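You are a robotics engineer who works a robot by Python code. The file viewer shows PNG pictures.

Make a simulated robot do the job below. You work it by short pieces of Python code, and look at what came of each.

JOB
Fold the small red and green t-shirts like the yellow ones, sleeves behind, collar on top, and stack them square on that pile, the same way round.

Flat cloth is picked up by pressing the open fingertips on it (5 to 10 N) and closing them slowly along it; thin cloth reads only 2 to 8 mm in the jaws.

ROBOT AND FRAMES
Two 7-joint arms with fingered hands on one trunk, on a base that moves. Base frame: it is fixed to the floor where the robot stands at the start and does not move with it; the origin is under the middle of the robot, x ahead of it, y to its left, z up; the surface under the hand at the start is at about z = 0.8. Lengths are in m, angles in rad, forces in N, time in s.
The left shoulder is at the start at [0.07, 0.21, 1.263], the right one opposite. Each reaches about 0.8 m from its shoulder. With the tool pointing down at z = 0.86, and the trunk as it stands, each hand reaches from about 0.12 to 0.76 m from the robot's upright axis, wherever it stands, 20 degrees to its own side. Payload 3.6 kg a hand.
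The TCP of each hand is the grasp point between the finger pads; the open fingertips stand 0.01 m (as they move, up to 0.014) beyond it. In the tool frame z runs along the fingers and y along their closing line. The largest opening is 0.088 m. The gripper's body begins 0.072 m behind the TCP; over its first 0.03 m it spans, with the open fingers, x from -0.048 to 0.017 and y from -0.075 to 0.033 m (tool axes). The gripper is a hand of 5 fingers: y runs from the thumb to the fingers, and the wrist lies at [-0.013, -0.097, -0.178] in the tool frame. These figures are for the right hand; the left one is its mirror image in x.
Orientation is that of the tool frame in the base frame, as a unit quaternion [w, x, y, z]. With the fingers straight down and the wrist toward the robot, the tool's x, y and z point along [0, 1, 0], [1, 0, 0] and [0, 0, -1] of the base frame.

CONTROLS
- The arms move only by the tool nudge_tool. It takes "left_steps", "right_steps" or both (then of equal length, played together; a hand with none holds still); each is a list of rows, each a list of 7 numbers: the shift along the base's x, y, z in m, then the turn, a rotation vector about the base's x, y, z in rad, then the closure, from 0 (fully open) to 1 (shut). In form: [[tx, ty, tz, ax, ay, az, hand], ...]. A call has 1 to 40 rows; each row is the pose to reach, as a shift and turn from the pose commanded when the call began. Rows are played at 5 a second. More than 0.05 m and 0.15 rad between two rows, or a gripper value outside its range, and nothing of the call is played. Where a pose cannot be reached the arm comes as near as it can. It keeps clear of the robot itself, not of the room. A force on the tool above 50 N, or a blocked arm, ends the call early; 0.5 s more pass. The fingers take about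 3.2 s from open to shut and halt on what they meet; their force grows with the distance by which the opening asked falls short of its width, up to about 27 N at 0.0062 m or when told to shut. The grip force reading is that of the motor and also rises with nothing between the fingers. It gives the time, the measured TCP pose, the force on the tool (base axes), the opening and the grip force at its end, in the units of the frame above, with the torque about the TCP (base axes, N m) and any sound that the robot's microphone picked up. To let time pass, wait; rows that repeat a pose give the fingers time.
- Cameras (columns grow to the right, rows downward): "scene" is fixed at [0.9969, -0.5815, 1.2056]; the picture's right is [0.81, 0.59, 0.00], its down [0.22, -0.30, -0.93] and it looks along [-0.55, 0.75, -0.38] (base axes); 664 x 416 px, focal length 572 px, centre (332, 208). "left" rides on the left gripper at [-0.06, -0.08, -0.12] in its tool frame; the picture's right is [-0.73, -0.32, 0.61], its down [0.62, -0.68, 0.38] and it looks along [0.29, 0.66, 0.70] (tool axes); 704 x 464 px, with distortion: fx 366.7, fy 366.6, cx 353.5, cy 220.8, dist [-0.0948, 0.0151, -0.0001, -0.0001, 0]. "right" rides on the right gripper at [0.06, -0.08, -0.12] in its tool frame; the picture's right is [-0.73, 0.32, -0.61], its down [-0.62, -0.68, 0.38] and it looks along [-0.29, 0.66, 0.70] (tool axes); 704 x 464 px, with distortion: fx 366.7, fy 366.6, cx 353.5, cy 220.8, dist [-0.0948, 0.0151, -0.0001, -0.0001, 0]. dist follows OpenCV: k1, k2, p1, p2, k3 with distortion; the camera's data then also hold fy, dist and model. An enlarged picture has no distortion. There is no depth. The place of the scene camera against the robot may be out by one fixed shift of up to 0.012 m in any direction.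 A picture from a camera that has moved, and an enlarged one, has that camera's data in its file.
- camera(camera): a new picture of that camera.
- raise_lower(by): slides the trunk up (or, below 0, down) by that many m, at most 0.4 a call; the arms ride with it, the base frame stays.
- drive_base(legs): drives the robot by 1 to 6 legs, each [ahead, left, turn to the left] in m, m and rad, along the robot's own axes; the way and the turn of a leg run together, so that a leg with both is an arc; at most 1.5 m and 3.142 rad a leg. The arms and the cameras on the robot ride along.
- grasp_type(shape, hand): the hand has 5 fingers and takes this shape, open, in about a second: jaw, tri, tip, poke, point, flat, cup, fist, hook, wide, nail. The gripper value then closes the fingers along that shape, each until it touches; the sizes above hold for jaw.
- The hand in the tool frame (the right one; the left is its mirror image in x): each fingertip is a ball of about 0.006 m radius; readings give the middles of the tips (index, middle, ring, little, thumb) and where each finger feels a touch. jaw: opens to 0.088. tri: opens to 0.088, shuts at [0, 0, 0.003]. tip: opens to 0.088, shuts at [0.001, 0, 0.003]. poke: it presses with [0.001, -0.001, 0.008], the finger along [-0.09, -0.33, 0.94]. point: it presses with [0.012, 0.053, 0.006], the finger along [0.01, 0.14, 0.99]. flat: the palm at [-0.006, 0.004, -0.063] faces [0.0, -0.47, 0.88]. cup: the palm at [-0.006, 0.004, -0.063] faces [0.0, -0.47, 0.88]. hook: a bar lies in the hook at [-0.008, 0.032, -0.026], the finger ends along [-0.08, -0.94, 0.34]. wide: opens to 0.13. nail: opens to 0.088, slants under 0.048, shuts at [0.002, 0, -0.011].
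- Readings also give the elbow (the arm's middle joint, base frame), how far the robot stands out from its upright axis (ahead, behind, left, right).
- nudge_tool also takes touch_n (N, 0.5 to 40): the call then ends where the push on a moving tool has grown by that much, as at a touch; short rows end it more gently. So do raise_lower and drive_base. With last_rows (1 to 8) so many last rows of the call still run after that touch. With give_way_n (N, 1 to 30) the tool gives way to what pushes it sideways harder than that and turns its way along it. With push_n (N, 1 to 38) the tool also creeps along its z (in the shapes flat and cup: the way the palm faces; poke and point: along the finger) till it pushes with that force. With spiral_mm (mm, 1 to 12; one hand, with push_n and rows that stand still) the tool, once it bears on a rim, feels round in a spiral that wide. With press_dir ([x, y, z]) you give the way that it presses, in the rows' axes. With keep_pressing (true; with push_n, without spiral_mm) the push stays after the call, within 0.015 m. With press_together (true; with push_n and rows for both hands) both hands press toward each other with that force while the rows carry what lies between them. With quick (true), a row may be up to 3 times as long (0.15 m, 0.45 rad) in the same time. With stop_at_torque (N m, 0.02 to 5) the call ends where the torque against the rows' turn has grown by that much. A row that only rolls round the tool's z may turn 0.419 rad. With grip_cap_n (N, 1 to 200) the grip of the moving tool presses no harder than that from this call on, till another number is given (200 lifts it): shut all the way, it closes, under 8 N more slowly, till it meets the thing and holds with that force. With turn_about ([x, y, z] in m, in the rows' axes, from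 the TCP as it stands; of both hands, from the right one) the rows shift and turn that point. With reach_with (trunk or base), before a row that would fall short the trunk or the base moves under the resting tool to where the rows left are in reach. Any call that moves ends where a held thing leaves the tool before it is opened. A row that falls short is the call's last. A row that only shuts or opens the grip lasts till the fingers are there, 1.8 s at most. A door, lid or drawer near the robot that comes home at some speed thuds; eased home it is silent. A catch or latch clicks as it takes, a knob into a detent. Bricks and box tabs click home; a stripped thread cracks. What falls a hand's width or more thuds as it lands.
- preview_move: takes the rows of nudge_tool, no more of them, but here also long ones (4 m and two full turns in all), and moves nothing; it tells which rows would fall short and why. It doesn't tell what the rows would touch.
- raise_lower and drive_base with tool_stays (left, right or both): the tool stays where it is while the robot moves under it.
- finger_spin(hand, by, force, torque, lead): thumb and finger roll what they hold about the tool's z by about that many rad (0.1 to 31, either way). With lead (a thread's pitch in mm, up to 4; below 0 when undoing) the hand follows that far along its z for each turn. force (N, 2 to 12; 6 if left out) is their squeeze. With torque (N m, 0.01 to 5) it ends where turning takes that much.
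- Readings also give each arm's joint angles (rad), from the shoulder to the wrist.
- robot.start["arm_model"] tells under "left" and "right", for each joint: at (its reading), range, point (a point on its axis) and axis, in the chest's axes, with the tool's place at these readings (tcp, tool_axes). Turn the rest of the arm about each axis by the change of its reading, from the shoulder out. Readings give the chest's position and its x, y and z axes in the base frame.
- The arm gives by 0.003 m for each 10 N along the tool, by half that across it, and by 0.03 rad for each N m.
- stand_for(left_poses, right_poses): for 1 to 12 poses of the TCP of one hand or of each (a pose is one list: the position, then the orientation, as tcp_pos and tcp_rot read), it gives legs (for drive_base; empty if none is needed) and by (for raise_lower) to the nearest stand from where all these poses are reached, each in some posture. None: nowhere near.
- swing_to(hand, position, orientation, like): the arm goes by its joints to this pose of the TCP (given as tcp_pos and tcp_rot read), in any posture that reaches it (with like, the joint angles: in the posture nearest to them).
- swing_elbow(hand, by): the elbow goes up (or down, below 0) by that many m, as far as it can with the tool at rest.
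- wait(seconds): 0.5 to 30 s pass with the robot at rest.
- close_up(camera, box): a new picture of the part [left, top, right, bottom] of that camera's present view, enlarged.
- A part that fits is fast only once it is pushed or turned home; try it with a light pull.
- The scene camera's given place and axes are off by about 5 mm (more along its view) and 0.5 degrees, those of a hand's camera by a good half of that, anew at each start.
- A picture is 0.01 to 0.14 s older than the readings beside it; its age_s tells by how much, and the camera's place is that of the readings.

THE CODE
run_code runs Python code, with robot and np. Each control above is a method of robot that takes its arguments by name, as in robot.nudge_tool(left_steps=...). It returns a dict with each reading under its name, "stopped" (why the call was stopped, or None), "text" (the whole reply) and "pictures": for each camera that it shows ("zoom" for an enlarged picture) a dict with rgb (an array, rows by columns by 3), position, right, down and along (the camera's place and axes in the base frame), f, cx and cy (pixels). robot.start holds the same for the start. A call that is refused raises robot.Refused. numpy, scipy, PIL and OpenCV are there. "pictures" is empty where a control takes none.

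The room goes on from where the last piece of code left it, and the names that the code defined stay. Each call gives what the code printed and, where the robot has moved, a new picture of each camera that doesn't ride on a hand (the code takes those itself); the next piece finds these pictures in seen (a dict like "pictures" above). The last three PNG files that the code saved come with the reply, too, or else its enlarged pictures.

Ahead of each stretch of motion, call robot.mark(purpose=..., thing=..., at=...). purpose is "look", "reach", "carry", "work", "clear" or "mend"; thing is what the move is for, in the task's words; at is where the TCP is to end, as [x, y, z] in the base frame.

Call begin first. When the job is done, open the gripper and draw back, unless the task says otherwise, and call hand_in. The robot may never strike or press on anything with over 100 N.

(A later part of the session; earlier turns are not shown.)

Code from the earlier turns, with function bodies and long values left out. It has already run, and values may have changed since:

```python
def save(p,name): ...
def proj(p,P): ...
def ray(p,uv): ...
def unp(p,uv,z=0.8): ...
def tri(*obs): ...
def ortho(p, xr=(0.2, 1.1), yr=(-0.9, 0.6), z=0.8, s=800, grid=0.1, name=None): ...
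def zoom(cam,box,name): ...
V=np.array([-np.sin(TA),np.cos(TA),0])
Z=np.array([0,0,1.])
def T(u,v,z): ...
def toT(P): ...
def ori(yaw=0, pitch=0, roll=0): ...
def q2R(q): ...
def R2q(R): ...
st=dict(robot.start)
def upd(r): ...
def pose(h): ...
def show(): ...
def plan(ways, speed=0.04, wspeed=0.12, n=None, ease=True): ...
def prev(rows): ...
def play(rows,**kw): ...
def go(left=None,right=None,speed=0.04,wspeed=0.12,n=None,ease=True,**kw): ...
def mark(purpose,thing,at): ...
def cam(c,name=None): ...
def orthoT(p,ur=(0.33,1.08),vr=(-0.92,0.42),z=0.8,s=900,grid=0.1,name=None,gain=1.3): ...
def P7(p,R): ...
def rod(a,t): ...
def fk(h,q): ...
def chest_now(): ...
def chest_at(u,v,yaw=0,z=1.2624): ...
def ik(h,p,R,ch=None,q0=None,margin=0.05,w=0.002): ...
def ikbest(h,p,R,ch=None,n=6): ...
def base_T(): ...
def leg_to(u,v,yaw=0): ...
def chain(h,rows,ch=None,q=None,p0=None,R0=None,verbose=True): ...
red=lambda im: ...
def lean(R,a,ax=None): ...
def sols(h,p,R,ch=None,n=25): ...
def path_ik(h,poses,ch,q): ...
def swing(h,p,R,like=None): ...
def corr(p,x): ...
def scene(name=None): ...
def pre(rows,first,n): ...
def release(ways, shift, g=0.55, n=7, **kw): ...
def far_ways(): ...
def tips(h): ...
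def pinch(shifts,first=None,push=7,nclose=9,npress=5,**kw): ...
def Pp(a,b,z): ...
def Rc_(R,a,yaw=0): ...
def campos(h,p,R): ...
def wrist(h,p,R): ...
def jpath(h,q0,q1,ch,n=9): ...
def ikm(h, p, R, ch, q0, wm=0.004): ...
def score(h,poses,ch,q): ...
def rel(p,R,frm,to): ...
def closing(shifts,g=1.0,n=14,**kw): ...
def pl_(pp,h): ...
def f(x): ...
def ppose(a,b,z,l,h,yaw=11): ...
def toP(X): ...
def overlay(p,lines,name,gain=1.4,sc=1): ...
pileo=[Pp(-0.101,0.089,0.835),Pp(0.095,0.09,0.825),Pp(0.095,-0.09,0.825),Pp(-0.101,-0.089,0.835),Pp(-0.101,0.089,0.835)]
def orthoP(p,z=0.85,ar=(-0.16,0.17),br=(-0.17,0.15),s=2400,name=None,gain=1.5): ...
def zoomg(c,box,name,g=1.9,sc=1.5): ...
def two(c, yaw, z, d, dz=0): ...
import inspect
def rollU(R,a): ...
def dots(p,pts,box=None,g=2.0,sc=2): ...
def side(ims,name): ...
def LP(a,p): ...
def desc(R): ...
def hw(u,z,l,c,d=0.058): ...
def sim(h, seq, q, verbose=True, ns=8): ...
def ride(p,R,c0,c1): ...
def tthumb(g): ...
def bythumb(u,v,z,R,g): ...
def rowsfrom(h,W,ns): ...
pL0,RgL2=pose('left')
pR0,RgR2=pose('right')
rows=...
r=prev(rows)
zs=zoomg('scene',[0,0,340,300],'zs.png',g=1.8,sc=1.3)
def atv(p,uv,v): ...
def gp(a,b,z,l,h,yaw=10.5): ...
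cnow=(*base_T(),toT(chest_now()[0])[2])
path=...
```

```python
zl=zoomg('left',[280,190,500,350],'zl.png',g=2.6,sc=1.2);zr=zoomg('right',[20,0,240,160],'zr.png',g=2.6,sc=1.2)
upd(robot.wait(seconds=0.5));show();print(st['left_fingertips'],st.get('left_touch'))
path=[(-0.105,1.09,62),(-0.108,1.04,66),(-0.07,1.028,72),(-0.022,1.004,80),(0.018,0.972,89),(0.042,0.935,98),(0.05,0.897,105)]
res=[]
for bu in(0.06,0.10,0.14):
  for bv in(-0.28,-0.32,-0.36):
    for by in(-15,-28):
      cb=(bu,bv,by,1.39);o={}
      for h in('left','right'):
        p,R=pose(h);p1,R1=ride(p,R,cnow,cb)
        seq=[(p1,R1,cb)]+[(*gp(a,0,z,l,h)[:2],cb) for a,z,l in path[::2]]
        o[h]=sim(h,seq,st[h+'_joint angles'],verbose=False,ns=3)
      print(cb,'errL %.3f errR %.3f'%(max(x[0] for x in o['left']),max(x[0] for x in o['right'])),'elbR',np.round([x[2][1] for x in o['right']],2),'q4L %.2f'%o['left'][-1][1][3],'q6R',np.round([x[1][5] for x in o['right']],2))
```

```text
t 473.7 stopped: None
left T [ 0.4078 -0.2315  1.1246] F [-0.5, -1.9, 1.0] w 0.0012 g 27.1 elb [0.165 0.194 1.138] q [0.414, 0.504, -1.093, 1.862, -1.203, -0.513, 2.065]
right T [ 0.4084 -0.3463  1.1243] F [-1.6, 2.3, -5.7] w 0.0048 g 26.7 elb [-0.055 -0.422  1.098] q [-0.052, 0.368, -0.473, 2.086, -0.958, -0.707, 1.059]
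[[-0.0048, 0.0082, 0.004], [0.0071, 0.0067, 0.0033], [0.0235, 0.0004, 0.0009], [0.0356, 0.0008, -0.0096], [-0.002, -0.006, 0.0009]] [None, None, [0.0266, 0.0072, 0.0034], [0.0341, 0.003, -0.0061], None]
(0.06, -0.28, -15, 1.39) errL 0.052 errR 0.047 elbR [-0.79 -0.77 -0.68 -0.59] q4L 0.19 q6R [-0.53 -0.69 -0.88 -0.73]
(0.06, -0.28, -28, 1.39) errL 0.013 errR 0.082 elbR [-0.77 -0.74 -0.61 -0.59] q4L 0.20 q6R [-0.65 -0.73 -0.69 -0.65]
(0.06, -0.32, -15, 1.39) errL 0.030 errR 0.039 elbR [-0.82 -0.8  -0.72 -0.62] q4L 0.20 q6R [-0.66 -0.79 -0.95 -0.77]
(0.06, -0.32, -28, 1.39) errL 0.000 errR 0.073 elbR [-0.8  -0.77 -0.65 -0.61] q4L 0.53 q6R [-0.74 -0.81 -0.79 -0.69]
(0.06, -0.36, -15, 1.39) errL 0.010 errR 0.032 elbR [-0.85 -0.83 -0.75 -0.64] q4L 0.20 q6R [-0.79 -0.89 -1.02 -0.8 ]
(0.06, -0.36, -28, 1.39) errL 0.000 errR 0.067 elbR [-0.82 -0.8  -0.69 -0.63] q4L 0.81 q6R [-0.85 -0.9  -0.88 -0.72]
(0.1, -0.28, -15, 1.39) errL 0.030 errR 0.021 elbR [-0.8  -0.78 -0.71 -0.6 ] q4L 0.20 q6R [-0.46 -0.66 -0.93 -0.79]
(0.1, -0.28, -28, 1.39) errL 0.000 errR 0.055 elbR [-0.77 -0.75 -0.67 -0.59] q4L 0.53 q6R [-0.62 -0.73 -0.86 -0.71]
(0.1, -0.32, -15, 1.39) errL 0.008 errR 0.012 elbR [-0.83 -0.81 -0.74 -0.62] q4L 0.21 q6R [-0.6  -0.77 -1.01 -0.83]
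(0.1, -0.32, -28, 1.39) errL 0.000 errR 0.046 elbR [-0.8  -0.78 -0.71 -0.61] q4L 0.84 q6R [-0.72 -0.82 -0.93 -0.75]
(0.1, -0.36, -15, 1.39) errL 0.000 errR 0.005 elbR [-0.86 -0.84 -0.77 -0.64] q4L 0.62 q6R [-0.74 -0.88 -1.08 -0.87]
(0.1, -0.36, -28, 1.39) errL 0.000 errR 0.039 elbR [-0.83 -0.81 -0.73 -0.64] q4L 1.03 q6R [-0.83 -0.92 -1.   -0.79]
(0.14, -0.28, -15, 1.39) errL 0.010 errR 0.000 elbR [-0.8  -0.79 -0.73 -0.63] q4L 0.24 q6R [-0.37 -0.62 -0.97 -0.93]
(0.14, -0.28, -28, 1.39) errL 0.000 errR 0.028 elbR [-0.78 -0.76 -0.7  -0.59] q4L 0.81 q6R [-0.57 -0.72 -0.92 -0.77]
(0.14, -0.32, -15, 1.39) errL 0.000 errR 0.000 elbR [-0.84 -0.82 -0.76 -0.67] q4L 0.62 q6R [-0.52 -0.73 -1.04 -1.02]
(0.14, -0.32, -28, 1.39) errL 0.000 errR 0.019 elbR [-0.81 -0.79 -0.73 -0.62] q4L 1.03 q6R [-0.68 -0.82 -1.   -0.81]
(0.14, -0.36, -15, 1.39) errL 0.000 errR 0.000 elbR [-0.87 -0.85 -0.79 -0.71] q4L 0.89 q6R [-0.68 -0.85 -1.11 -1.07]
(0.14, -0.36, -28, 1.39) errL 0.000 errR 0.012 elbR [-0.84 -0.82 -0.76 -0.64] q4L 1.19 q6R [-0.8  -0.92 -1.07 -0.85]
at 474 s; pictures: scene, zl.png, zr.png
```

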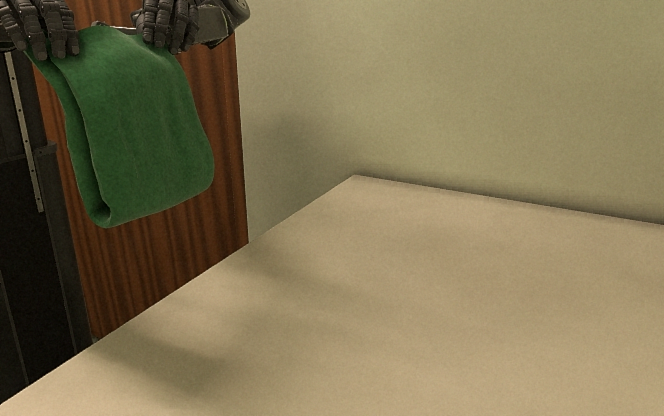

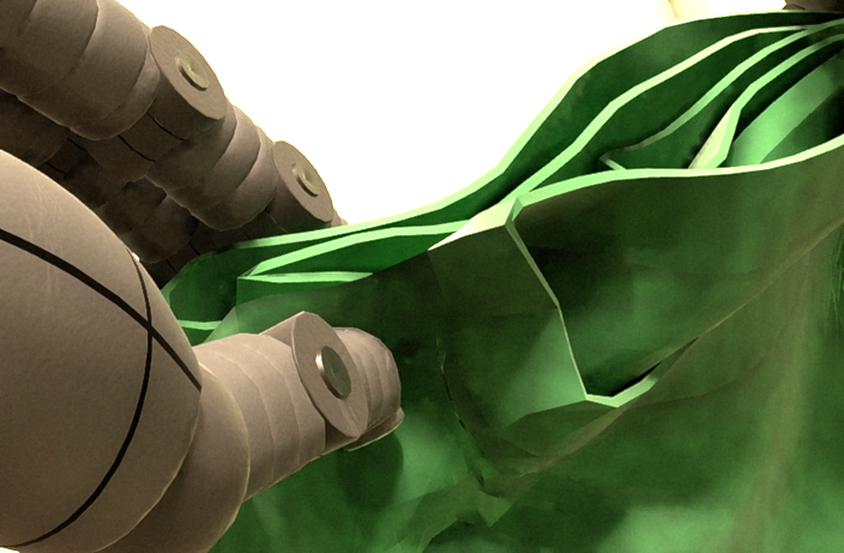

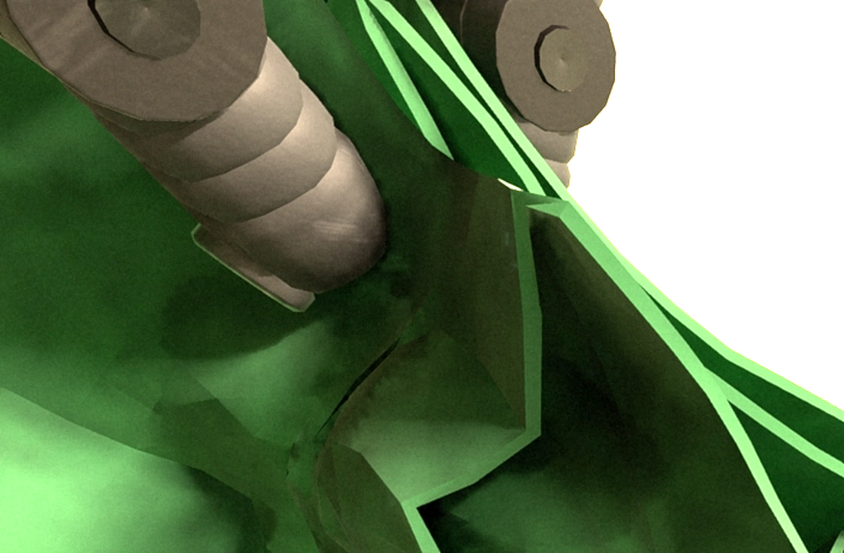

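```python
for bu in(0.17,0.20):
  for bv in(-0.22,-0.25,-0.28):
    for by in(-20,-27,-34):
      cb=(bu,bv,by,1.39);o={}
      for h in('left','right'):
        p,R=pose(h);p1,R1=ride(p,R,cnow,cb)
        seq=[(p1,R1,cb)]+[(*gp(a,0,z,l,h)[:2],cb) for a,z,l in path[::2]]
        o[h]=sim(h,seq,st[h+'_joint angles'],verbose=False,ns=3)
      print(cb,'errL %.3f errR %.3f'%(max(x[0] for x in o['left']),max(x[0] for x in o['right'])),'elbR',np.round([x[2][1] for x in o['right']],2),'q4 %.2f %.2f'%(o['left'][-1][1][3],o['right'][-1][1][3]),'qR0',np.round(o['right'][0][1],2))
```

```text
(0.17, -0.22, -20, 1.39) errL 0.022 errR 0.007 elbR [-0.74 -0.73 -0.68 -0.57] q4 0.31 0.20 qR0 [ 0.12  1.52 -0.62  1.9   0.71 -0.21  0.44]
(0.17, -0.22, -27, 1.39) errL 0.001 errR 0.024 elbR [-0.73 -0.72 -0.67 -0.56] q4 0.25 0.20 qR0 [ 0.53  1.3  -0.87  1.83  1.   -0.38  0.02]
(0.17, -0.22, -34, 1.39) errL 0.000 errR 0.042 elbR [-0.71 -0.7  -0.65 -0.56] q4 0.71 0.20 qR0 [ 0.7   1.1  -0.97  1.75  1.07 -0.49 -0.14]
(0.17, -0.25, -20, 1.39) errL 0.001 errR 0.000 elbR [-0.77 -0.76 -0.71 -0.61] q4 0.25 0.40 qR0 [ 0.04  1.52 -0.55  2.    0.45 -0.29  0.69]
(0.17, -0.25, -27, 1.39) errL 0.000 errR 0.015 elbR [-0.75 -0.75 -0.7  -0.58] q4 0.70 0.20 qR0 [ 0.48  1.3  -0.85  1.93  0.78 -0.43  0.23]
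(0.17, -0.25, -34, 1.39) errL 0.000 errR 0.033 elbR [-0.74 -0.73 -0.68 -0.58] q4 0.93 0.20 qR0 [ 0.68  1.1  -0.98  1.85  0.88 -0.52  0.06]
(0.17, -0.28, -20, 1.39) errL 0.000 errR 0.000 elbR [-0.79 -0.78 -0.73 -0.65] q4 0.69 0.63 qR0 [ 0.01  1.49 -0.52  2.09  0.33 -0.39  0.8 ]
(0.17, -0.28, -27, 1.39) errL 0.000 errR 0.007 elbR [-0.78 -0.77 -0.72 -0.6 ] q4 0.92 0.20 qR0 [ 0.42  1.27 -0.8   2.02  0.63 -0.5   0.37]
(0.17, -0.28, -34, 1.39) errL 0.000 errR 0.025 elbR [-0.77 -0.76 -0.7  -0.59] q4 1.09 0.20 qR0 [ 0.62  1.08 -0.94  1.94  0.73 -0.58  0.19]
(0.2, -0.22, -20, 1.39) errL 0.012 errR 0.000 elbR [-0.74 -0.73 -0.7  -0.62] q4 0.37 0.62 qR0 [-0.04  1.67 -0.6   1.96 -0.21 -0.13  1.44]
(0.2, -0.22, -27, 1.39) errL 0.000 errR 0.006 elbR [-0.72 -0.72 -0.68 -0.57] q4 0.57 0.20 qR0 [ 0.42  1.4  -0.83  1.9   0.98 -0.3   0.07]
(0.2, -0.22, -34, 1.39) errL 0.000 errR 0.024 elbR [-0.71 -0.71 -0.66 -0.56] q4 0.84 0.20 qR0 [ 0.63  1.2  -0.94  1.82  1.09 -0.44 -0.13]
(0.2, -0.25, -20, 1.39) errL 0.000 errR 0.000 elbR [-0.77 -0.76 -0.72 -0.65] q4 0.59 0.79 qR0 [-0.08  1.68 -0.57  2.06 -0.2  -0.23  1.43]
(0.2, -0.25, -27, 1.39) errL 0.000 errR 0.000 elbR [-0.75 -0.75 -0.71 -0.61] q4 0.84 0.44 qR0 [ 0.36  1.4  -0.79  2.    0.71 -0.35  0.33]
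(0.2, -0.25, -34, 1.39) errL 0.000 errR 0.014 elbR [-0.74 -0.74 -0.69 -0.58] q4 1.03 0.20 qR0 [ 0.61  1.2  -0.96  1.92  0.88 -0.46  0.09]
(0.2, -0.28, -20, 1.39) errL 0.000 errR 0.000 elbR [-0.8  -0.79 -0.75 -0.68] q4 0.84 0.90 qR0 [-0.12  1.67 -0.54  2.15 -0.16 -0.34  1.37]
(0.2, -0.28, -27, 1.39) errL 0.000 errR 0.000 elbR [-0.78 -0.77 -0.73 -0.65] q4 1.03 0.65 qR0 [ 0.28  1.38 -0.73  2.09  0.54 -0.43  0.49]
(0.2, -0.28, -34, 1.39) errL 0.000 errR 0.006 elbR [-0.77 -0.76 -0.72 -0.6 ] q4 1.18 0.20 qR0 [ 0.55  1.18 -0.92  2.02  0.71 -0.53  0.23]
at 474 s; pictures: none, as the robot has not moved
```

```python
mark('carry','green t-shirt',gp(-0.105,0,1.09,62,'right')[0])
upd(robot.drive_base(legs=[leg_to(0.20,-0.26,-22)]));show();print(base_T(),toT(chest_now()[0]))
rows=plan({h:[gp(-0.105,0.004,1.095,62,h)] for h in('left','right')},speed=0.018,wspeed=0.06)
print(len(rows['left']));r=prev(rows)
for h in rows: chain(h,rows[h])
Lc=cam('left','L.png');Rc=cam('right','R.png')
```

```text
t 476.2 stopped: None
left T [ 0.6572 -0.488   1.1256] F [-0.1, -1.6, 0.9] w 0.0012 g 26.4 elb [ 0.511 -0.023  1.138] q [0.414, 0.504, -1.093, 1.862, -1.203, -0.515, 2.063]
right T [ 0.633  -0.6001  1.1254] F [-0.4, 2.6, -5.6] w 0.0048 g 27.7 elb [ 0.164 -0.578  1.098] q [-0.056, 0.37, -0.473, 2.089, -0.958, -0.707, 1.059]
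(np.float64(0.20222215753277073), np.float64(-0.2638719556959232), np.float64(-21.578029288008935)) [ 0.2058 -0.2618  1.3898]
17
left hand would fall short: row 15, 16, 17 (row 15: the arm would meet the robot's body; short by 0.015 m and 0.052 rad; the last pose is in reach with the trunk moved by -0.45 m; with reach_with the robot looks for a place from which the rows are in reach)
left fingertips at the last pose, as now bent (base frame): [[0.568, -0.577, 1.098], [0.567, -0.568, 1.09], [0.563, -0.556, 1.079], [0.56, -0.539, 1.078], [0.553, -0.575, 1.093]]
right fingertips at the last pose, as now bent (base frame): [[0.606, -0.675, 1.092], [0.607, -0.688, 1.095], [0.603, -0.702, 1.1], [0.603, -0.712, 1.114], [0.592, -0.68, 1.092]]
left maxerr 0.0000 q [ 0.1816 -0.3319 -1.2349  1.4999 -0.9826 -1.2078  1.8512] elb [ 0.3557 -0.2303  1.1154] elb v range -0.2303095091847798 -0.024995114157100432
right maxerr 0.0000 q [-0.2666  1.6789 -0.3702  2.1155 -0.1067 -0.2836  1.3284] elb [ 0.1061 -0.7773  1.4053] elb v range -0.7772889238250529 -0.582255601266564
at 476 s; pictures: scene, L.png, R.png
```

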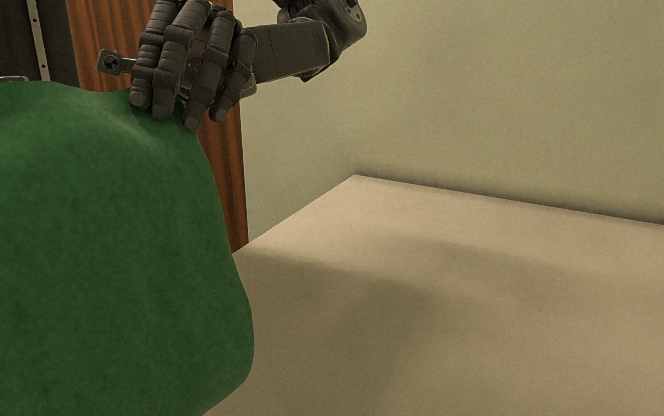

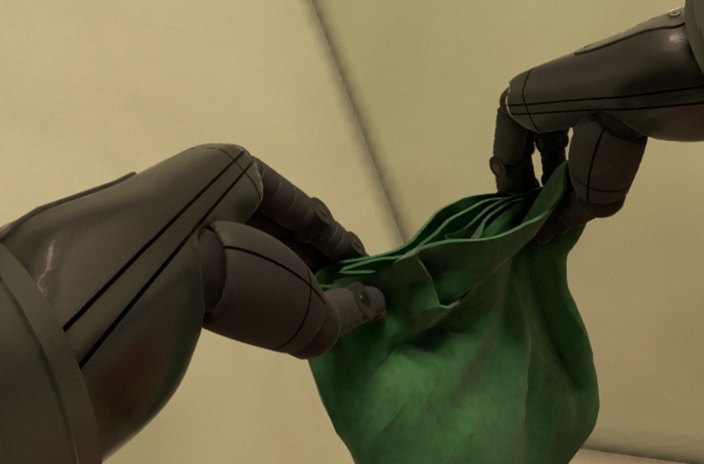

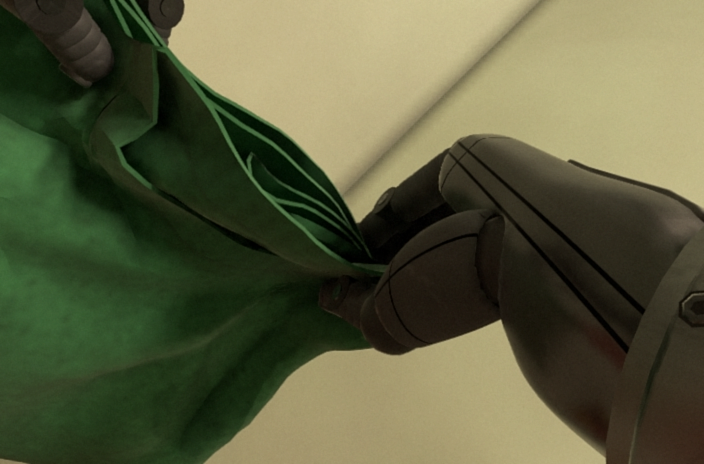

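```python
def full(path,b=0.004,**kw): return plan({h:[gp(a,b,z,l,h) for a,z,l in path] for h in('left','right')},**kw)
for l0,a0 in[(62,-0.105),(70,-0.102),(78,-0.098),(86,-0.092)]:
    pth=[(a0,1.085,l0),(a0-0.002,1.042,l0+1),(-0.065,1.03,max(l0+3,74)),(-0.02,1.005,max(l0+5,82)),(0.018,0.972,max(l0+8,90)),(0.042,0.935,98),(0.05,0.897,105)]
    rows=full(pth);print(l0,len(rows['left']));r=robot.preview_move(left_steps=rows['left'].tolist(),right_steps=rows['right'].tolist());print(r['text'].split('left fingertips')[0])
```

```text
62 19
left hand would fall short: row 8, 9, 10, 11 (row 8: the arm would meet the robot's body; short by 0.017 m and 0.105 rad; another posture of the arm reaches the last pose; with reach_with the robot looks for a place from which the rows are in reach)

70 18
left hand would fall short: row 8, 9, 10, 11 (row 8: the arm would meet the robot's body; short by 0.008 m and 0.052 rad; another posture of the arm reaches the last pose; with reach_with the robot looks for a place from which the rows are in reach)

78 19
left hand would fall short: row 10, 11 (row 10: the arm would meet the robot's body; short by 0.011 m and 0.105 rad; another posture of the arm reaches the last pose; with reach_with the robot looks for a place from which the rows are in reach)

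86 20
every row is in reach
at 476 s; pictures: scene
```

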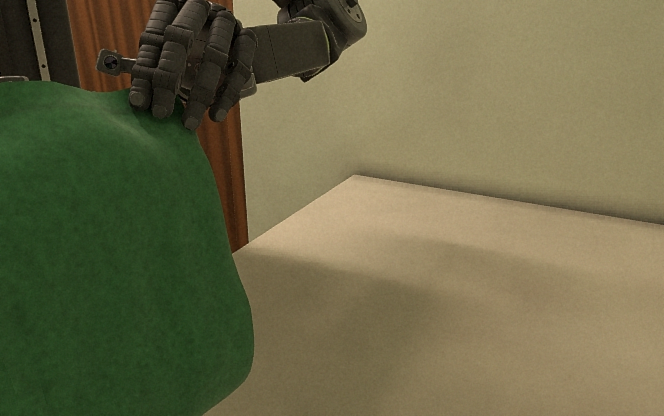

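```python
for l0,a0 in[(88,-0.105),(94,-0.105),(94,-0.115),(100,-0.105),(100,-0.115)]:
    pth=[(a0,1.085,l0),(a0-0.002,1.042,l0),(-0.065,1.03,l0+1),(-0.02,1.005,l0+2),(0.018,0.972,max(l0+3,96)),(0.042,0.935,max(l0+4,101)),(0.05,0.897,106)]
    rows=full(pth);print(l0,a0,len(rows['left']));r=robot.preview_move(left_steps=rows['left'].tolist(),right_steps=rows['right'].tolist());print(r['text'].split('left fingertips')[0])
    o=chain('right',rows['right']);print('  q6 min',min(x[1][5] for x in o))
```

```text
88 -0.105 21
every row is in reach

right maxerr 0.0000 q [ 0.7782  0.3812 -0.8897  0.824   0.6307 -1.0738 -0.2866] elb [ 0.359  -0.6491  1.1948] elb v range -0.7726883437539045 -0.5878964094415493
  q6 min -1.1607473522188947
94 -0.105 22
every row is in reach

right maxerr 0.0000 q [ 0.7772  0.3804 -0.8865  0.824   0.6284 -1.0745 -0.2878] elb [ 0.359  -0.6489  1.1946] elb v range -0.7715621371586315 -0.587383763901642
  q6 min -1.2316329549524319
94 -0.115 22
every row is in reach

right maxerr 0.0000 q [ 0.7723  0.3766 -0.8707  0.824   0.6173 -1.0782 -0.2936] elb [ 0.3588 -0.6479  1.1936] elb v range -0.7724458435741026 -0.5875980566119812
  q6 min -1.239881386168579
100 -0.105 22
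every row is in reach

right maxerr 0.0000 q [ 0.7765  0.3799 -0.8842  0.824   0.6268 -1.0751 -0.2887] elb [ 0.359  -0.6488  1.1945] elb v range -0.7699015080595453 -0.5874297425681645
  q6 min -1.3513651726883262
100 -0.115 23
every row is in reach

right maxerr 0.0000 q [ 0.773   0.3772 -0.8732  0.824   0.6191 -1.0776 -0.2927] elb [ 0.3588 -0.6481  1.1938] elb v range -0.7711807101183542 -0.5871353940398236
  q6 min -1.3602640530714205
at 476 s; pictures: scene
```

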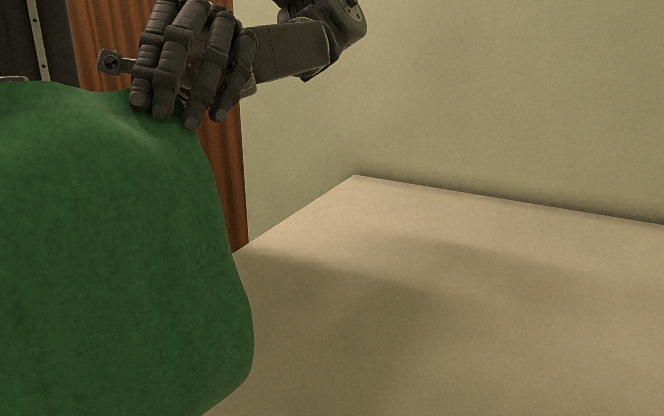

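```python
rows=full([(-0.105,1.092,92)],speed=0.018,wspeed=0.07);print(len(rows['left']))
r=prev(rows)
if 'every row' in r['text']:
    mark('carry','green t-shirt',gp(-0.105,0.004,1.092,92,'right')[0]);play(rows);upd(robot.wait(seconds=1.0));show()
    Lc=cam('left','L.png');Rc=cam('right','R.png')
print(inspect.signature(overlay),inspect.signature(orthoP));print(pileo)
```

```text
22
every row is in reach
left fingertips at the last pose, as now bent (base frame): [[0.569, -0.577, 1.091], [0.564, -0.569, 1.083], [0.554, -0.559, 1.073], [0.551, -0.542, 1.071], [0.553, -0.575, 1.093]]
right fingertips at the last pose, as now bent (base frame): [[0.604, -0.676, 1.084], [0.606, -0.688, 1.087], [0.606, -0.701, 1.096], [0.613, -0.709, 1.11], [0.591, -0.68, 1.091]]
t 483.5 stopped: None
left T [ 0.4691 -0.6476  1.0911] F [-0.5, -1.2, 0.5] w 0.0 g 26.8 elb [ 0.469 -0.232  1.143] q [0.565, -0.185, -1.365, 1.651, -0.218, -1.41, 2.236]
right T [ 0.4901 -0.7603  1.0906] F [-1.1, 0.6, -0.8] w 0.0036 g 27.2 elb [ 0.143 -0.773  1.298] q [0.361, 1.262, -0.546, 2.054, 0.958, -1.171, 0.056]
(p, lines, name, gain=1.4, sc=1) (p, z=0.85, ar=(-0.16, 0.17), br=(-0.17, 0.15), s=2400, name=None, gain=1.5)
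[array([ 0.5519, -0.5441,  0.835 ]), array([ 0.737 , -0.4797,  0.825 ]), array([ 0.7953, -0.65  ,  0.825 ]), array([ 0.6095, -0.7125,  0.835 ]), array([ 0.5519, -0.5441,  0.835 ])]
at 484 s; pictures: scene, L.png, R.png
```

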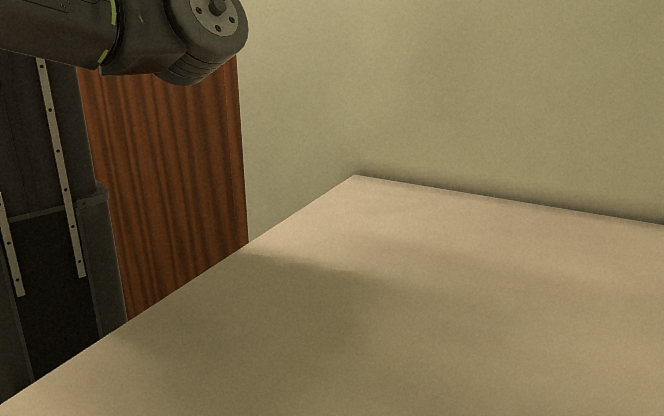

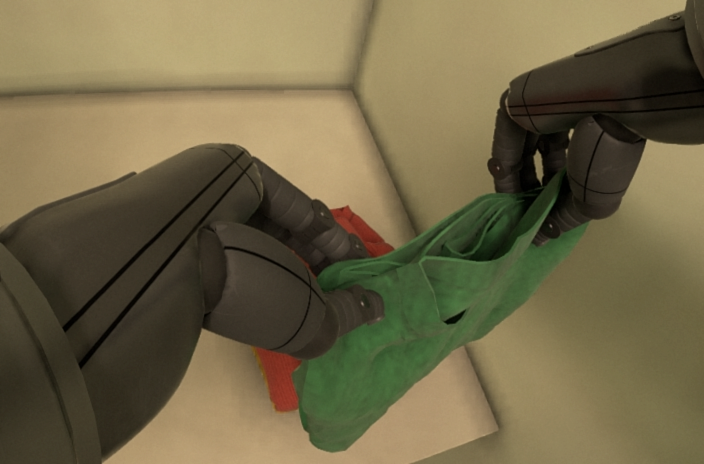

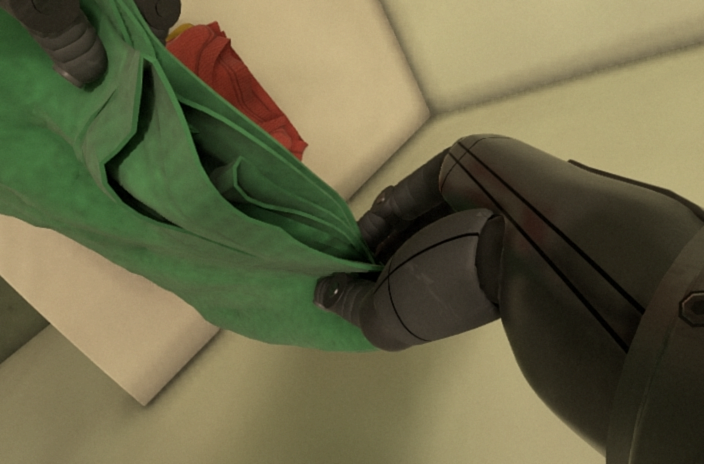

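```python
for z in(0.915,0.93):
    print(z,[np.round(toP(unp(Lc,uv,z)[0]),3) for uv in[(310,443),(335,451),(400,400),(462,347)]],[np.round(toP(unp(Rc,uv,z)[0]),3) for uv in[(0,215),(110,262),(218,327)]])
print('red corner',toP(unp(Lc,(276,410),0.86)[0]),toP(unp(Lc,(256,350),0.86)[0]))
line=[Pp(-0.095,0.088,0.92),Pp(-0.095,-0.088,0.92)]
overlay(Lc,[pileo,line],'L.png',gain=1.8);overlay(Rc,[pileo,line],'R.png',gain=1.8)
print(toP(np.array(Lc['position'])),toP(np.array(Rc['position'])))
```

```text
0.915 [array([-0.141,  0.08 ,  0.915]), array([-0.154,  0.065,  0.915]), array([-0.144,  0.   ,  0.915]), array([-0.129, -0.079,  0.915])] [array([-0.153,  0.063,  0.915]), array([-0.137, -0.004,  0.915]), array([-0.13 , -0.099,  0.915])]
0.93 [array([-0.142,  0.082,  0.93 ]), array([-0.154,  0.068,  0.93 ]), array([-0.144,  0.006,  0.93 ]), array([-0.13 , -0.069,  0.93 ])] [array([-0.153,  0.061,  0.93 ]), array([-0.138, -0.002,  0.93 ]), array([-0.131, -0.092,  0.93 ])]
red corner [-0.1015  0.0905  0.86  ] [-0.0427  0.0893  0.86  ]
Traceback (most recent call last):
  File "code164", line 5, in <module>
    overlay(Lc,[pileo,line],'L.png',gain=1.8);overlay(Rc,[pileo,line],'R.png',gain=1.8)
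    ~~~~~~~^^^^^^^^^^^^^^^^^^^^^^^^^^^^^^^^^^
  File "code68", line 4, in overlay
    for pts,col in lines:
        ^^^^^^^
ValueError: too many values to unpack (expected 2)
at 484 s; pictures: none, as the robot has not moved
```

```python
zl=zoomg('left',[240,290,500,464],'zl.png',g=1.8,sc=1.2)
line=[Pp(-0.10,0.088,0.915),Pp(-0.10,-0.088,0.915)]
overlay(Lc,[(pileo,(255,255,0)),(line,(0,0,255))],'L.png',gain=1.8);overlay(Rc,[(pileo,(255,255,0)),(line,(0,0,255))],'R.png',gain=1.8)
print(toP(np.array(Lc['position'])),toP(np.array(Rc['position'])))
```

```text
[-0.152   0.1202  1.2261] [-0.1527  0.0372  1.2074]
at 484 s; pictures: zl.png, L.png, R.png
```

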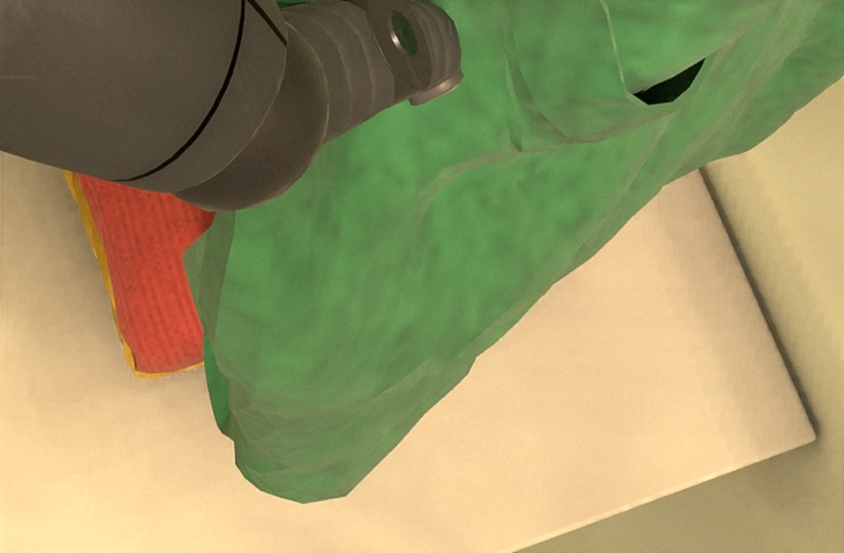

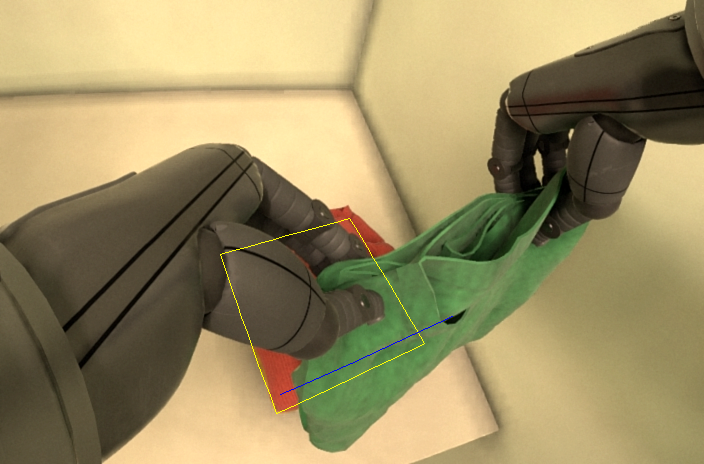

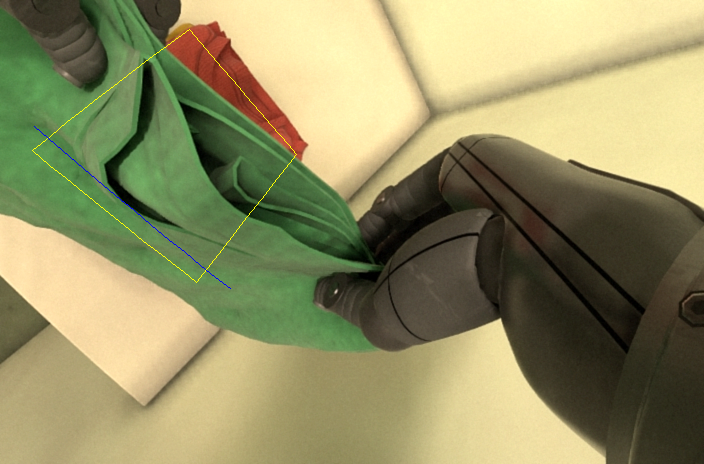

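```python
def gp2(a,b,z,l,dy,h):
    s=0.0575*(1 if h=='left' else -1);t=np.radians(dy)
    return (Pp(a-s*np.sin(t),b+s*np.cos(t),z),Rc_(RgL2 if h=='left' else RgR2,l,10.5+dy),1)
def full2(path,**kw): return plan({h:[gp2(*w,h) for w in path] for h in('left','right')},**kw)
rows=full2([(-0.088,0.007,1.065,92,-5),(-0.084,0.007,1.036,92,-5)],speed=0.01,wspeed=0.04);print(len(rows['left']))
r=prev(rows)
if 'every row' in r['text']:
    mark('carry','green t-shirt',gp2(-0.084,0.007,1.036,92,-5,'right')[0]);play(rows);show()
    Lc=cam('left');Rc=cam('right')
    pil=[Pp(-0.108,0.089,0.87),Pp(-0.108,-0.089,0.87),Pp(0.093,-0.089,0.87),Pp(0.093,0.089,0.87),Pp(-0.108,0.089,0.87)]
    overlay(Lc,[(pileo,(255,255,0)),(pil,(0,0,255))],'L.png',gain=1.8);overlay(Rc,[(pileo,(255,255,0)),(pil,(0,0,255))],'R.png',gain=1.8)
    print(toP(np.array(Lc['position'])),toP(np.array(Rc['position'])))
```

```text
9
every row is in reach
left fingertips at the last pose, as now bent (base frame): [[0.589, -0.567, 1.037], [0.586, -0.558, 1.028], [0.578, -0.546, 1.017], [0.576, -0.53, 1.016], [0.574, -0.563, 1.037]]
right fingertips at the last pose, as now bent (base frame): [[0.617, -0.667, 1.029], [0.618, -0.681, 1.034], [0.616, -0.693, 1.042], [0.622, -0.702, 1.055], [0.602, -0.67, 1.036]]
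t 485.7 stopped: None
left T [ 0.4928 -0.639   1.0361] F [-0.2, -1.4, 0.2] w 0.0 g 26.5 elb [ 0.514 -0.212  1.16 ] q [0.709, -0.065, -1.527, 1.567, -0.098, -1.204, 2.398]
right T [ 0.5036 -0.7538  1.0365] F [-1.1, 0.3, 0.1] w 0.0033 g 27.2 elb [ 0.159 -0.759  1.258] q [0.337, 1.122, -0.616, 1.965, 0.763, -1.161, 0.148]
[-0.1227  0.1278  1.1709] [-0.1303  0.0464  1.1521]
at 486 s; pictures: scene, L.png, R.png
```

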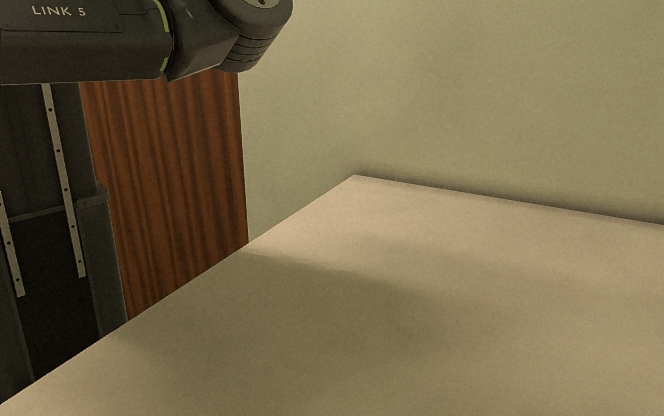

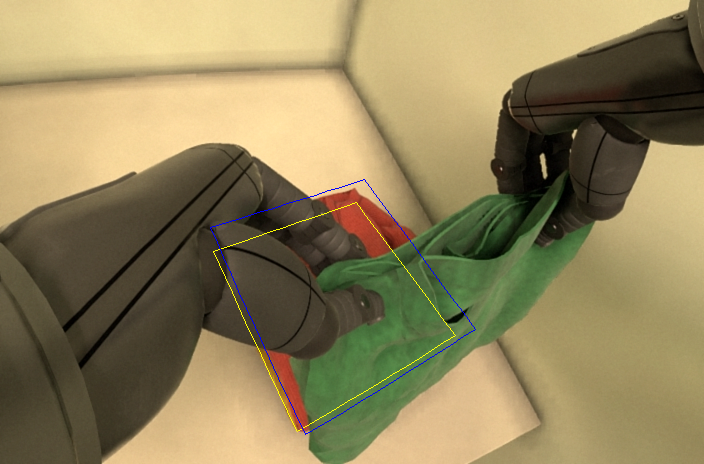

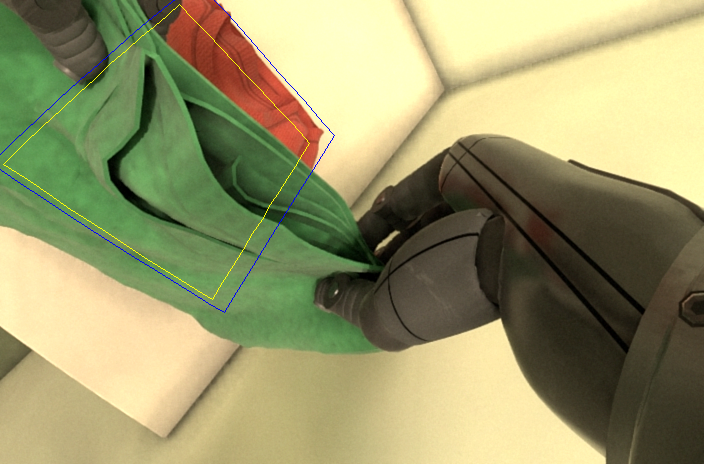

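```python
rows=full2([(-0.05,0.006,1.016,93,-4),(-0.028,0.005,0.998,94,-3)],speed=0.01,wspeed=0.04);print(len(rows['left']))
r=prev(rows)
if 'every row' in r['text']:
    mark('carry','green t-shirt',gp2(0.048,0.002,0.895,106,0,'right')[0]);play(rows);show()
    Lc=cam('left');Rc=cam('right')
    pil=[Pp(-0.108,0.089,0.885),Pp(-0.108,-0.089,0.885),Pp(0.093,-0.089,0.885),Pp(0.093,0.089,0.885),Pp(-0.108,0.089,0.885)]
    overlay(Lc,[(pileo,(255,255,0)),(pil,(0,0,255))],'L.png',gain=1.8);overlay(Rc,[(pileo,(255,255,0)),(pil,(0,0,255))],'R.png',gain=1.8)
    print(toP(np.array(Lc['position'])),toP(np.array(Rc['position'])))
```

```text
10
every row is in reach
left fingertips at the last pose, as now bent (base frame): [[0.64, -0.551, 0.998], [0.637, -0.542, 0.989], [0.628, -0.53, 0.979], [0.625, -0.514, 0.977], [0.626, -0.548, 0.999]]
right fingertips at the last pose, as now bent (base frame): [[0.672, -0.65, 0.99], [0.673, -0.665, 0.996], [0.672, -0.676, 1.003], [0.679, -0.685, 1.017], [0.658, -0.653, 0.997]]
t 491.7 stopped: None
left T [ 0.5463 -0.631   0.9979] F [-0.9, -1.1, 0.3] w 0.0 g 27.4 elb [ 0.524 -0.197  1.159] q [0.71, -0.007, -1.489, 1.429, -0.066, -1.016, 2.416]
right T [ 0.5604 -0.7455  0.9983] F [-1.7, 0.6, 0.1] w 0.0033 g 27.1 elb [ 0.218 -0.736  1.214] q [0.483, 0.881, -0.71, 1.712, 0.688, -1.194, 0.028]
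[-0.065   0.1248  1.1346] [-0.0717  0.0423  1.1158]
at 492 s; pictures: scene, L.png, R.png
```

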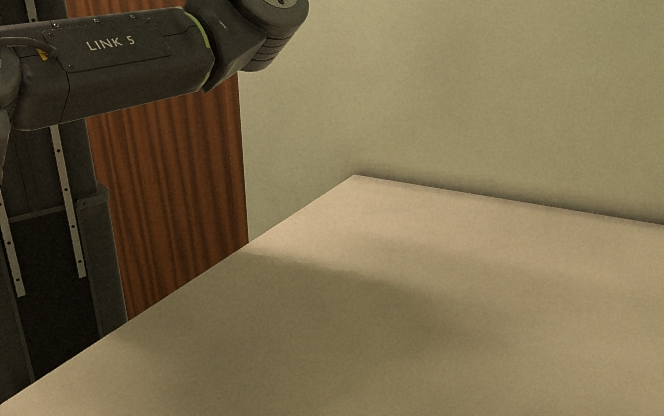

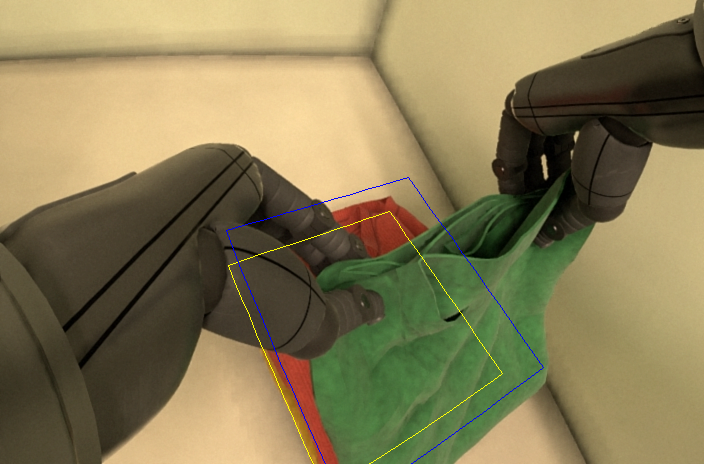

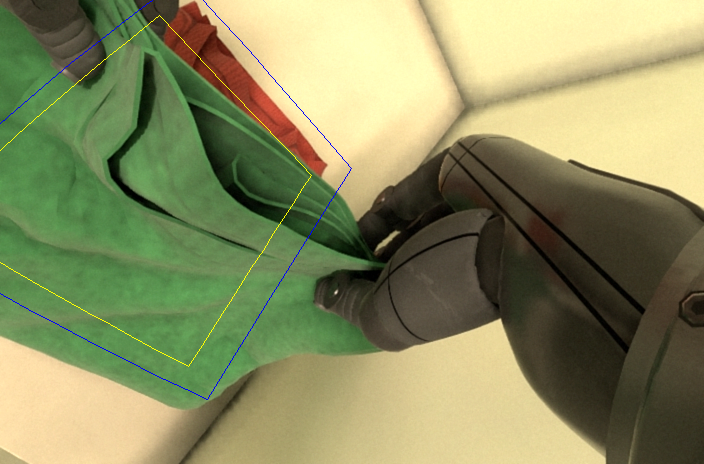

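```python
print([np.round(toP(unp(Rc,uv,0.885)[0]),3) for uv in[(0,336),(100,378),(180,408),(225,388)]],[np.round(toP(unp(Lc,uv,0.885)[0]),3) for uv in[(455,462),(545,382),(335,460)]])
rows=full2([(0.002,0.004,0.976,96,-2),(0.033,0.004,0.942,101,-1),(0.048,0.003,0.912,105,0),(0.053,0.003,0.897,107,0)],speed=0.01,wspeed=0.04);print(len(rows['left']))
r=prev(rows)
if 'every row' in r['text']:
    play(rows);show()
    for h in('left','right'):
        p,R=pose(h);print(np.round([toP(x) for x in p+R.apply(np.array(st[h+'_fingertips']))],3))
    Lc=cam('left');Rc=cam('right')
    overlay(Lc,[(pileo,(255,255,0)),(pil,(0,0,255))],'L.png',gain=1.8);overlay(Rc,[(pileo,(255,255,0)),(pil,(0,0,255))],'R.png',gain=1.8)
    print(toP(np.array(Lc['position'])),toP(np.array(Rc['position'])))
```

```text
[array([-0.124,  0.026,  0.885]), array([-0.122, -0.025,  0.885]), array([-0.119, -0.076,  0.885]), array([-0.097, -0.096,  0.885])] [array([-0.122,  0.016,  0.885]), array([-0.117, -0.082,  0.885]), array([-0.083,  0.083,  0.885])]
17
every row is in reach
left fingertips at the last pose, as now bent (base frame): [[0.715, -0.527, 0.896], [0.71, -0.519, 0.887], [0.697, -0.509, 0.879], [0.694, -0.493, 0.877], [0.701, -0.525, 0.9]]
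right fingertips at the last pose, as now bent (base frame): [[0.75, -0.624, 0.887], [0.754, -0.639, 0.893], [0.755, -0.65, 0.901], [0.765, -0.657, 0.913], [0.738, -0.628, 0.897]]
t 495.7 stopped: None
left T [ 0.6234 -0.6189  0.8967] F [-0.6, -1.2, 0.6] w 0.0 g 27.0 elb [ 0.515 -0.216  1.162] q [0.707, -0.077, -1.431, 0.859, 0.188, -0.483, 2.334]
right T [ 0.6449 -0.7321  0.8969] F [-2.0, 0.2, -0.2] w 0.003 g 27.0 elb [ 0.364 -0.649  1.195] q [0.785, 0.372, -0.888, 0.824, 0.616, -1.101, -0.286]
[[0.059 0.052 0.896]
 [0.056 0.062 0.887]
 [0.048 0.075 0.879]
 [0.05  0.091 0.876]
 [0.046 0.06  0.899]]
[[ 0.061 -0.052  0.887]
 [ 0.059 -0.067  0.895]
 [ 0.058 -0.077  0.902]
 [ 0.064 -0.087  0.913]
 [ 0.049 -0.051  0.898]]
[0.0412 0.1203 1.0395] [0.0366 0.0374 1.0221]
at 496 s; pictures: scene, L.png, R.png
```

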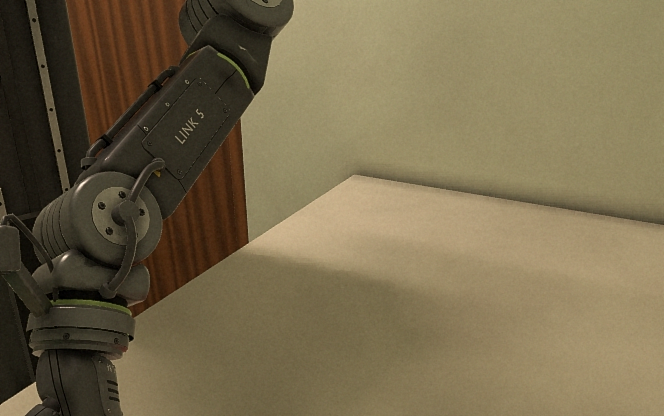

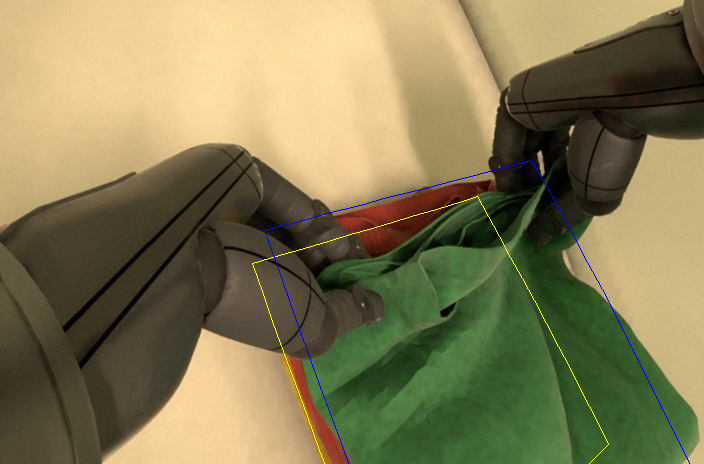

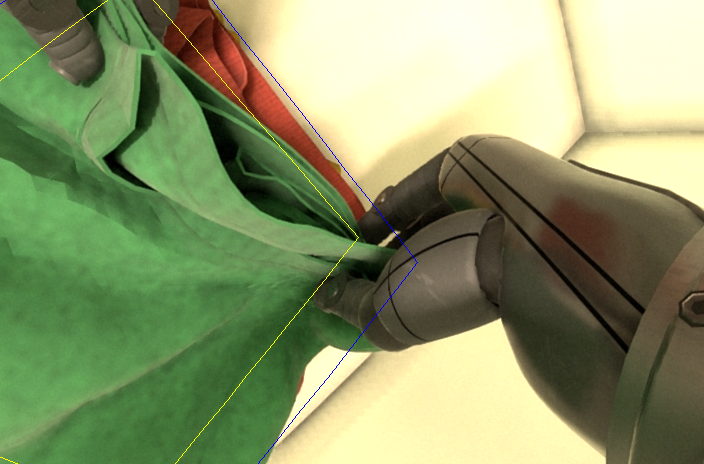

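```python
for z in(0.875,0.89,0.905): print(z,[np.round(toP(unp(Lc,uv,z)[0]),3) for uv in[(695,418),(698,445),(682,460),(605,290),(305,375),(345,455)]],[np.round(toP(unp(Rc,uv,z)[0]),3) for uv in[(308,365),(268,455)]])
zl=zoomg('left',[440,220,704,464],'zl.png',g=1.8,sc=1.2)
```

```text
0.875 [array([-0.1  , -0.128,  0.875]), array([-0.112, -0.118,  0.875]), array([-0.11 , -0.098,  0.875]), array([-0.002, -0.105,  0.875]), array([0.029, 0.091, 0.875]), array([-0.007,  0.087,  0.875])] [array([ 0.018, -0.083,  0.875]), array([-0.028, -0.1  ,  0.875])]
0.89 [array([-0.087, -0.105,  0.89 ]), array([-0.098, -0.096,  0.89 ]), array([-0.097, -0.078,  0.89 ]), array([ 0.002, -0.084,  0.89 ]), array([0.03 , 0.094, 0.89 ]), array([-0.002,  0.09 ,  0.89 ])] [array([ 0.02 , -0.071,  0.89 ]), array([-0.021, -0.086,  0.89 ])]
0.905 [array([-0.074, -0.082,  0.905]), array([-0.084, -0.075,  0.905]), array([-0.083, -0.058,  0.905]), array([ 0.006, -0.064,  0.905]), array([0.031, 0.097, 0.905]), array([0.002, 0.093, 0.905])] [array([ 0.022, -0.059,  0.905]), array([-0.015, -0.072,  0.905])]
at 499 s; pictures: zl.png
```

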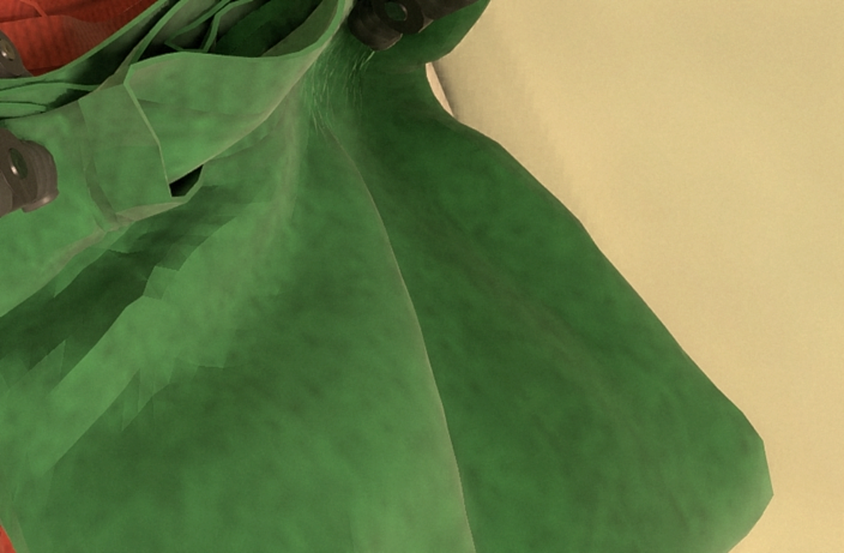

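```python
def gq(a,b,z,l,g,h,db=0): 
    p,R,_=gp2(a,b+(db if h=='left' else 0),z,l,0,h);return (p,R,g)
ways={h:[gq(0.082,0.003,0.925,107,0.68,h,0.004),gq(0.104,0.003,0.955,105,0.66,h,0.012),gq(0.10,0.006,1.0,98,0.66,h,0.025)] for h in('left','right')}
sh=Pp(0.006,0,0.007)-Pp(0,0,0)
rows=release(ways,{'left':sh,'right':sh},g=0.72,n=8,speed=0.014,wspeed=0.05);print(len(rows['left']))
r=prev(rows)
if 'every row' in r['text']:
    mark('clear','green t-shirt',ways['right'][-1][0]);play(rows);show()
    Lc=cam('left');Rc=cam('right')
    overlay(Lc,[(pileo,(255,255,0)),(pil,(0,0,255))],'L.png',gain=1.8);overlay(Rc,[(pileo,(255,255,0)),(pil,(0,0,255))],'R.png',gain=1.8)
    print(toP(np.array(Lc['position'])),toP(np.array(Rc['position'])))
```

```text
19
every row is in reach
left fingertips at the last pose, as now bent (base frame): [[0.75, -0.485, 1.0], [0.746, -0.477, 0.991], [0.735, -0.466, 0.982], [0.732, -0.45, 0.98], [0.735, -0.483, 1.002]]
right fingertips at the last pose, as now bent (base frame): [[0.794, -0.606, 0.991], [0.797, -0.621, 0.997], [0.797, -0.632, 1.005], [0.805, -0.64, 1.018], [0.781, -0.61, 0.999]]
t 506.6 stopped: None
left T [ 0.664  -0.5827  1.0004] F [-0.8, -1.1, 0.7] w 0.0429 g 0.1 elb [ 0.576 -0.153  1.191] q [0.853, 0.188, -1.45, 1.388, 0.188, -0.819, 2.354]
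right T [ 0.6898 -0.7202  0.9995] F [-1.0, 0.4, -0.7] w 0.0423 g 0.1 elb [ 0.358 -0.675  1.214] q [0.838, 0.456, -0.812, 1.133, 0.634, -1.25, -0.194]
[0.0652 0.1482 1.1396] [0.0638 0.0411 1.1203]
at 507 s; pictures: scene, L.png, R.png
```

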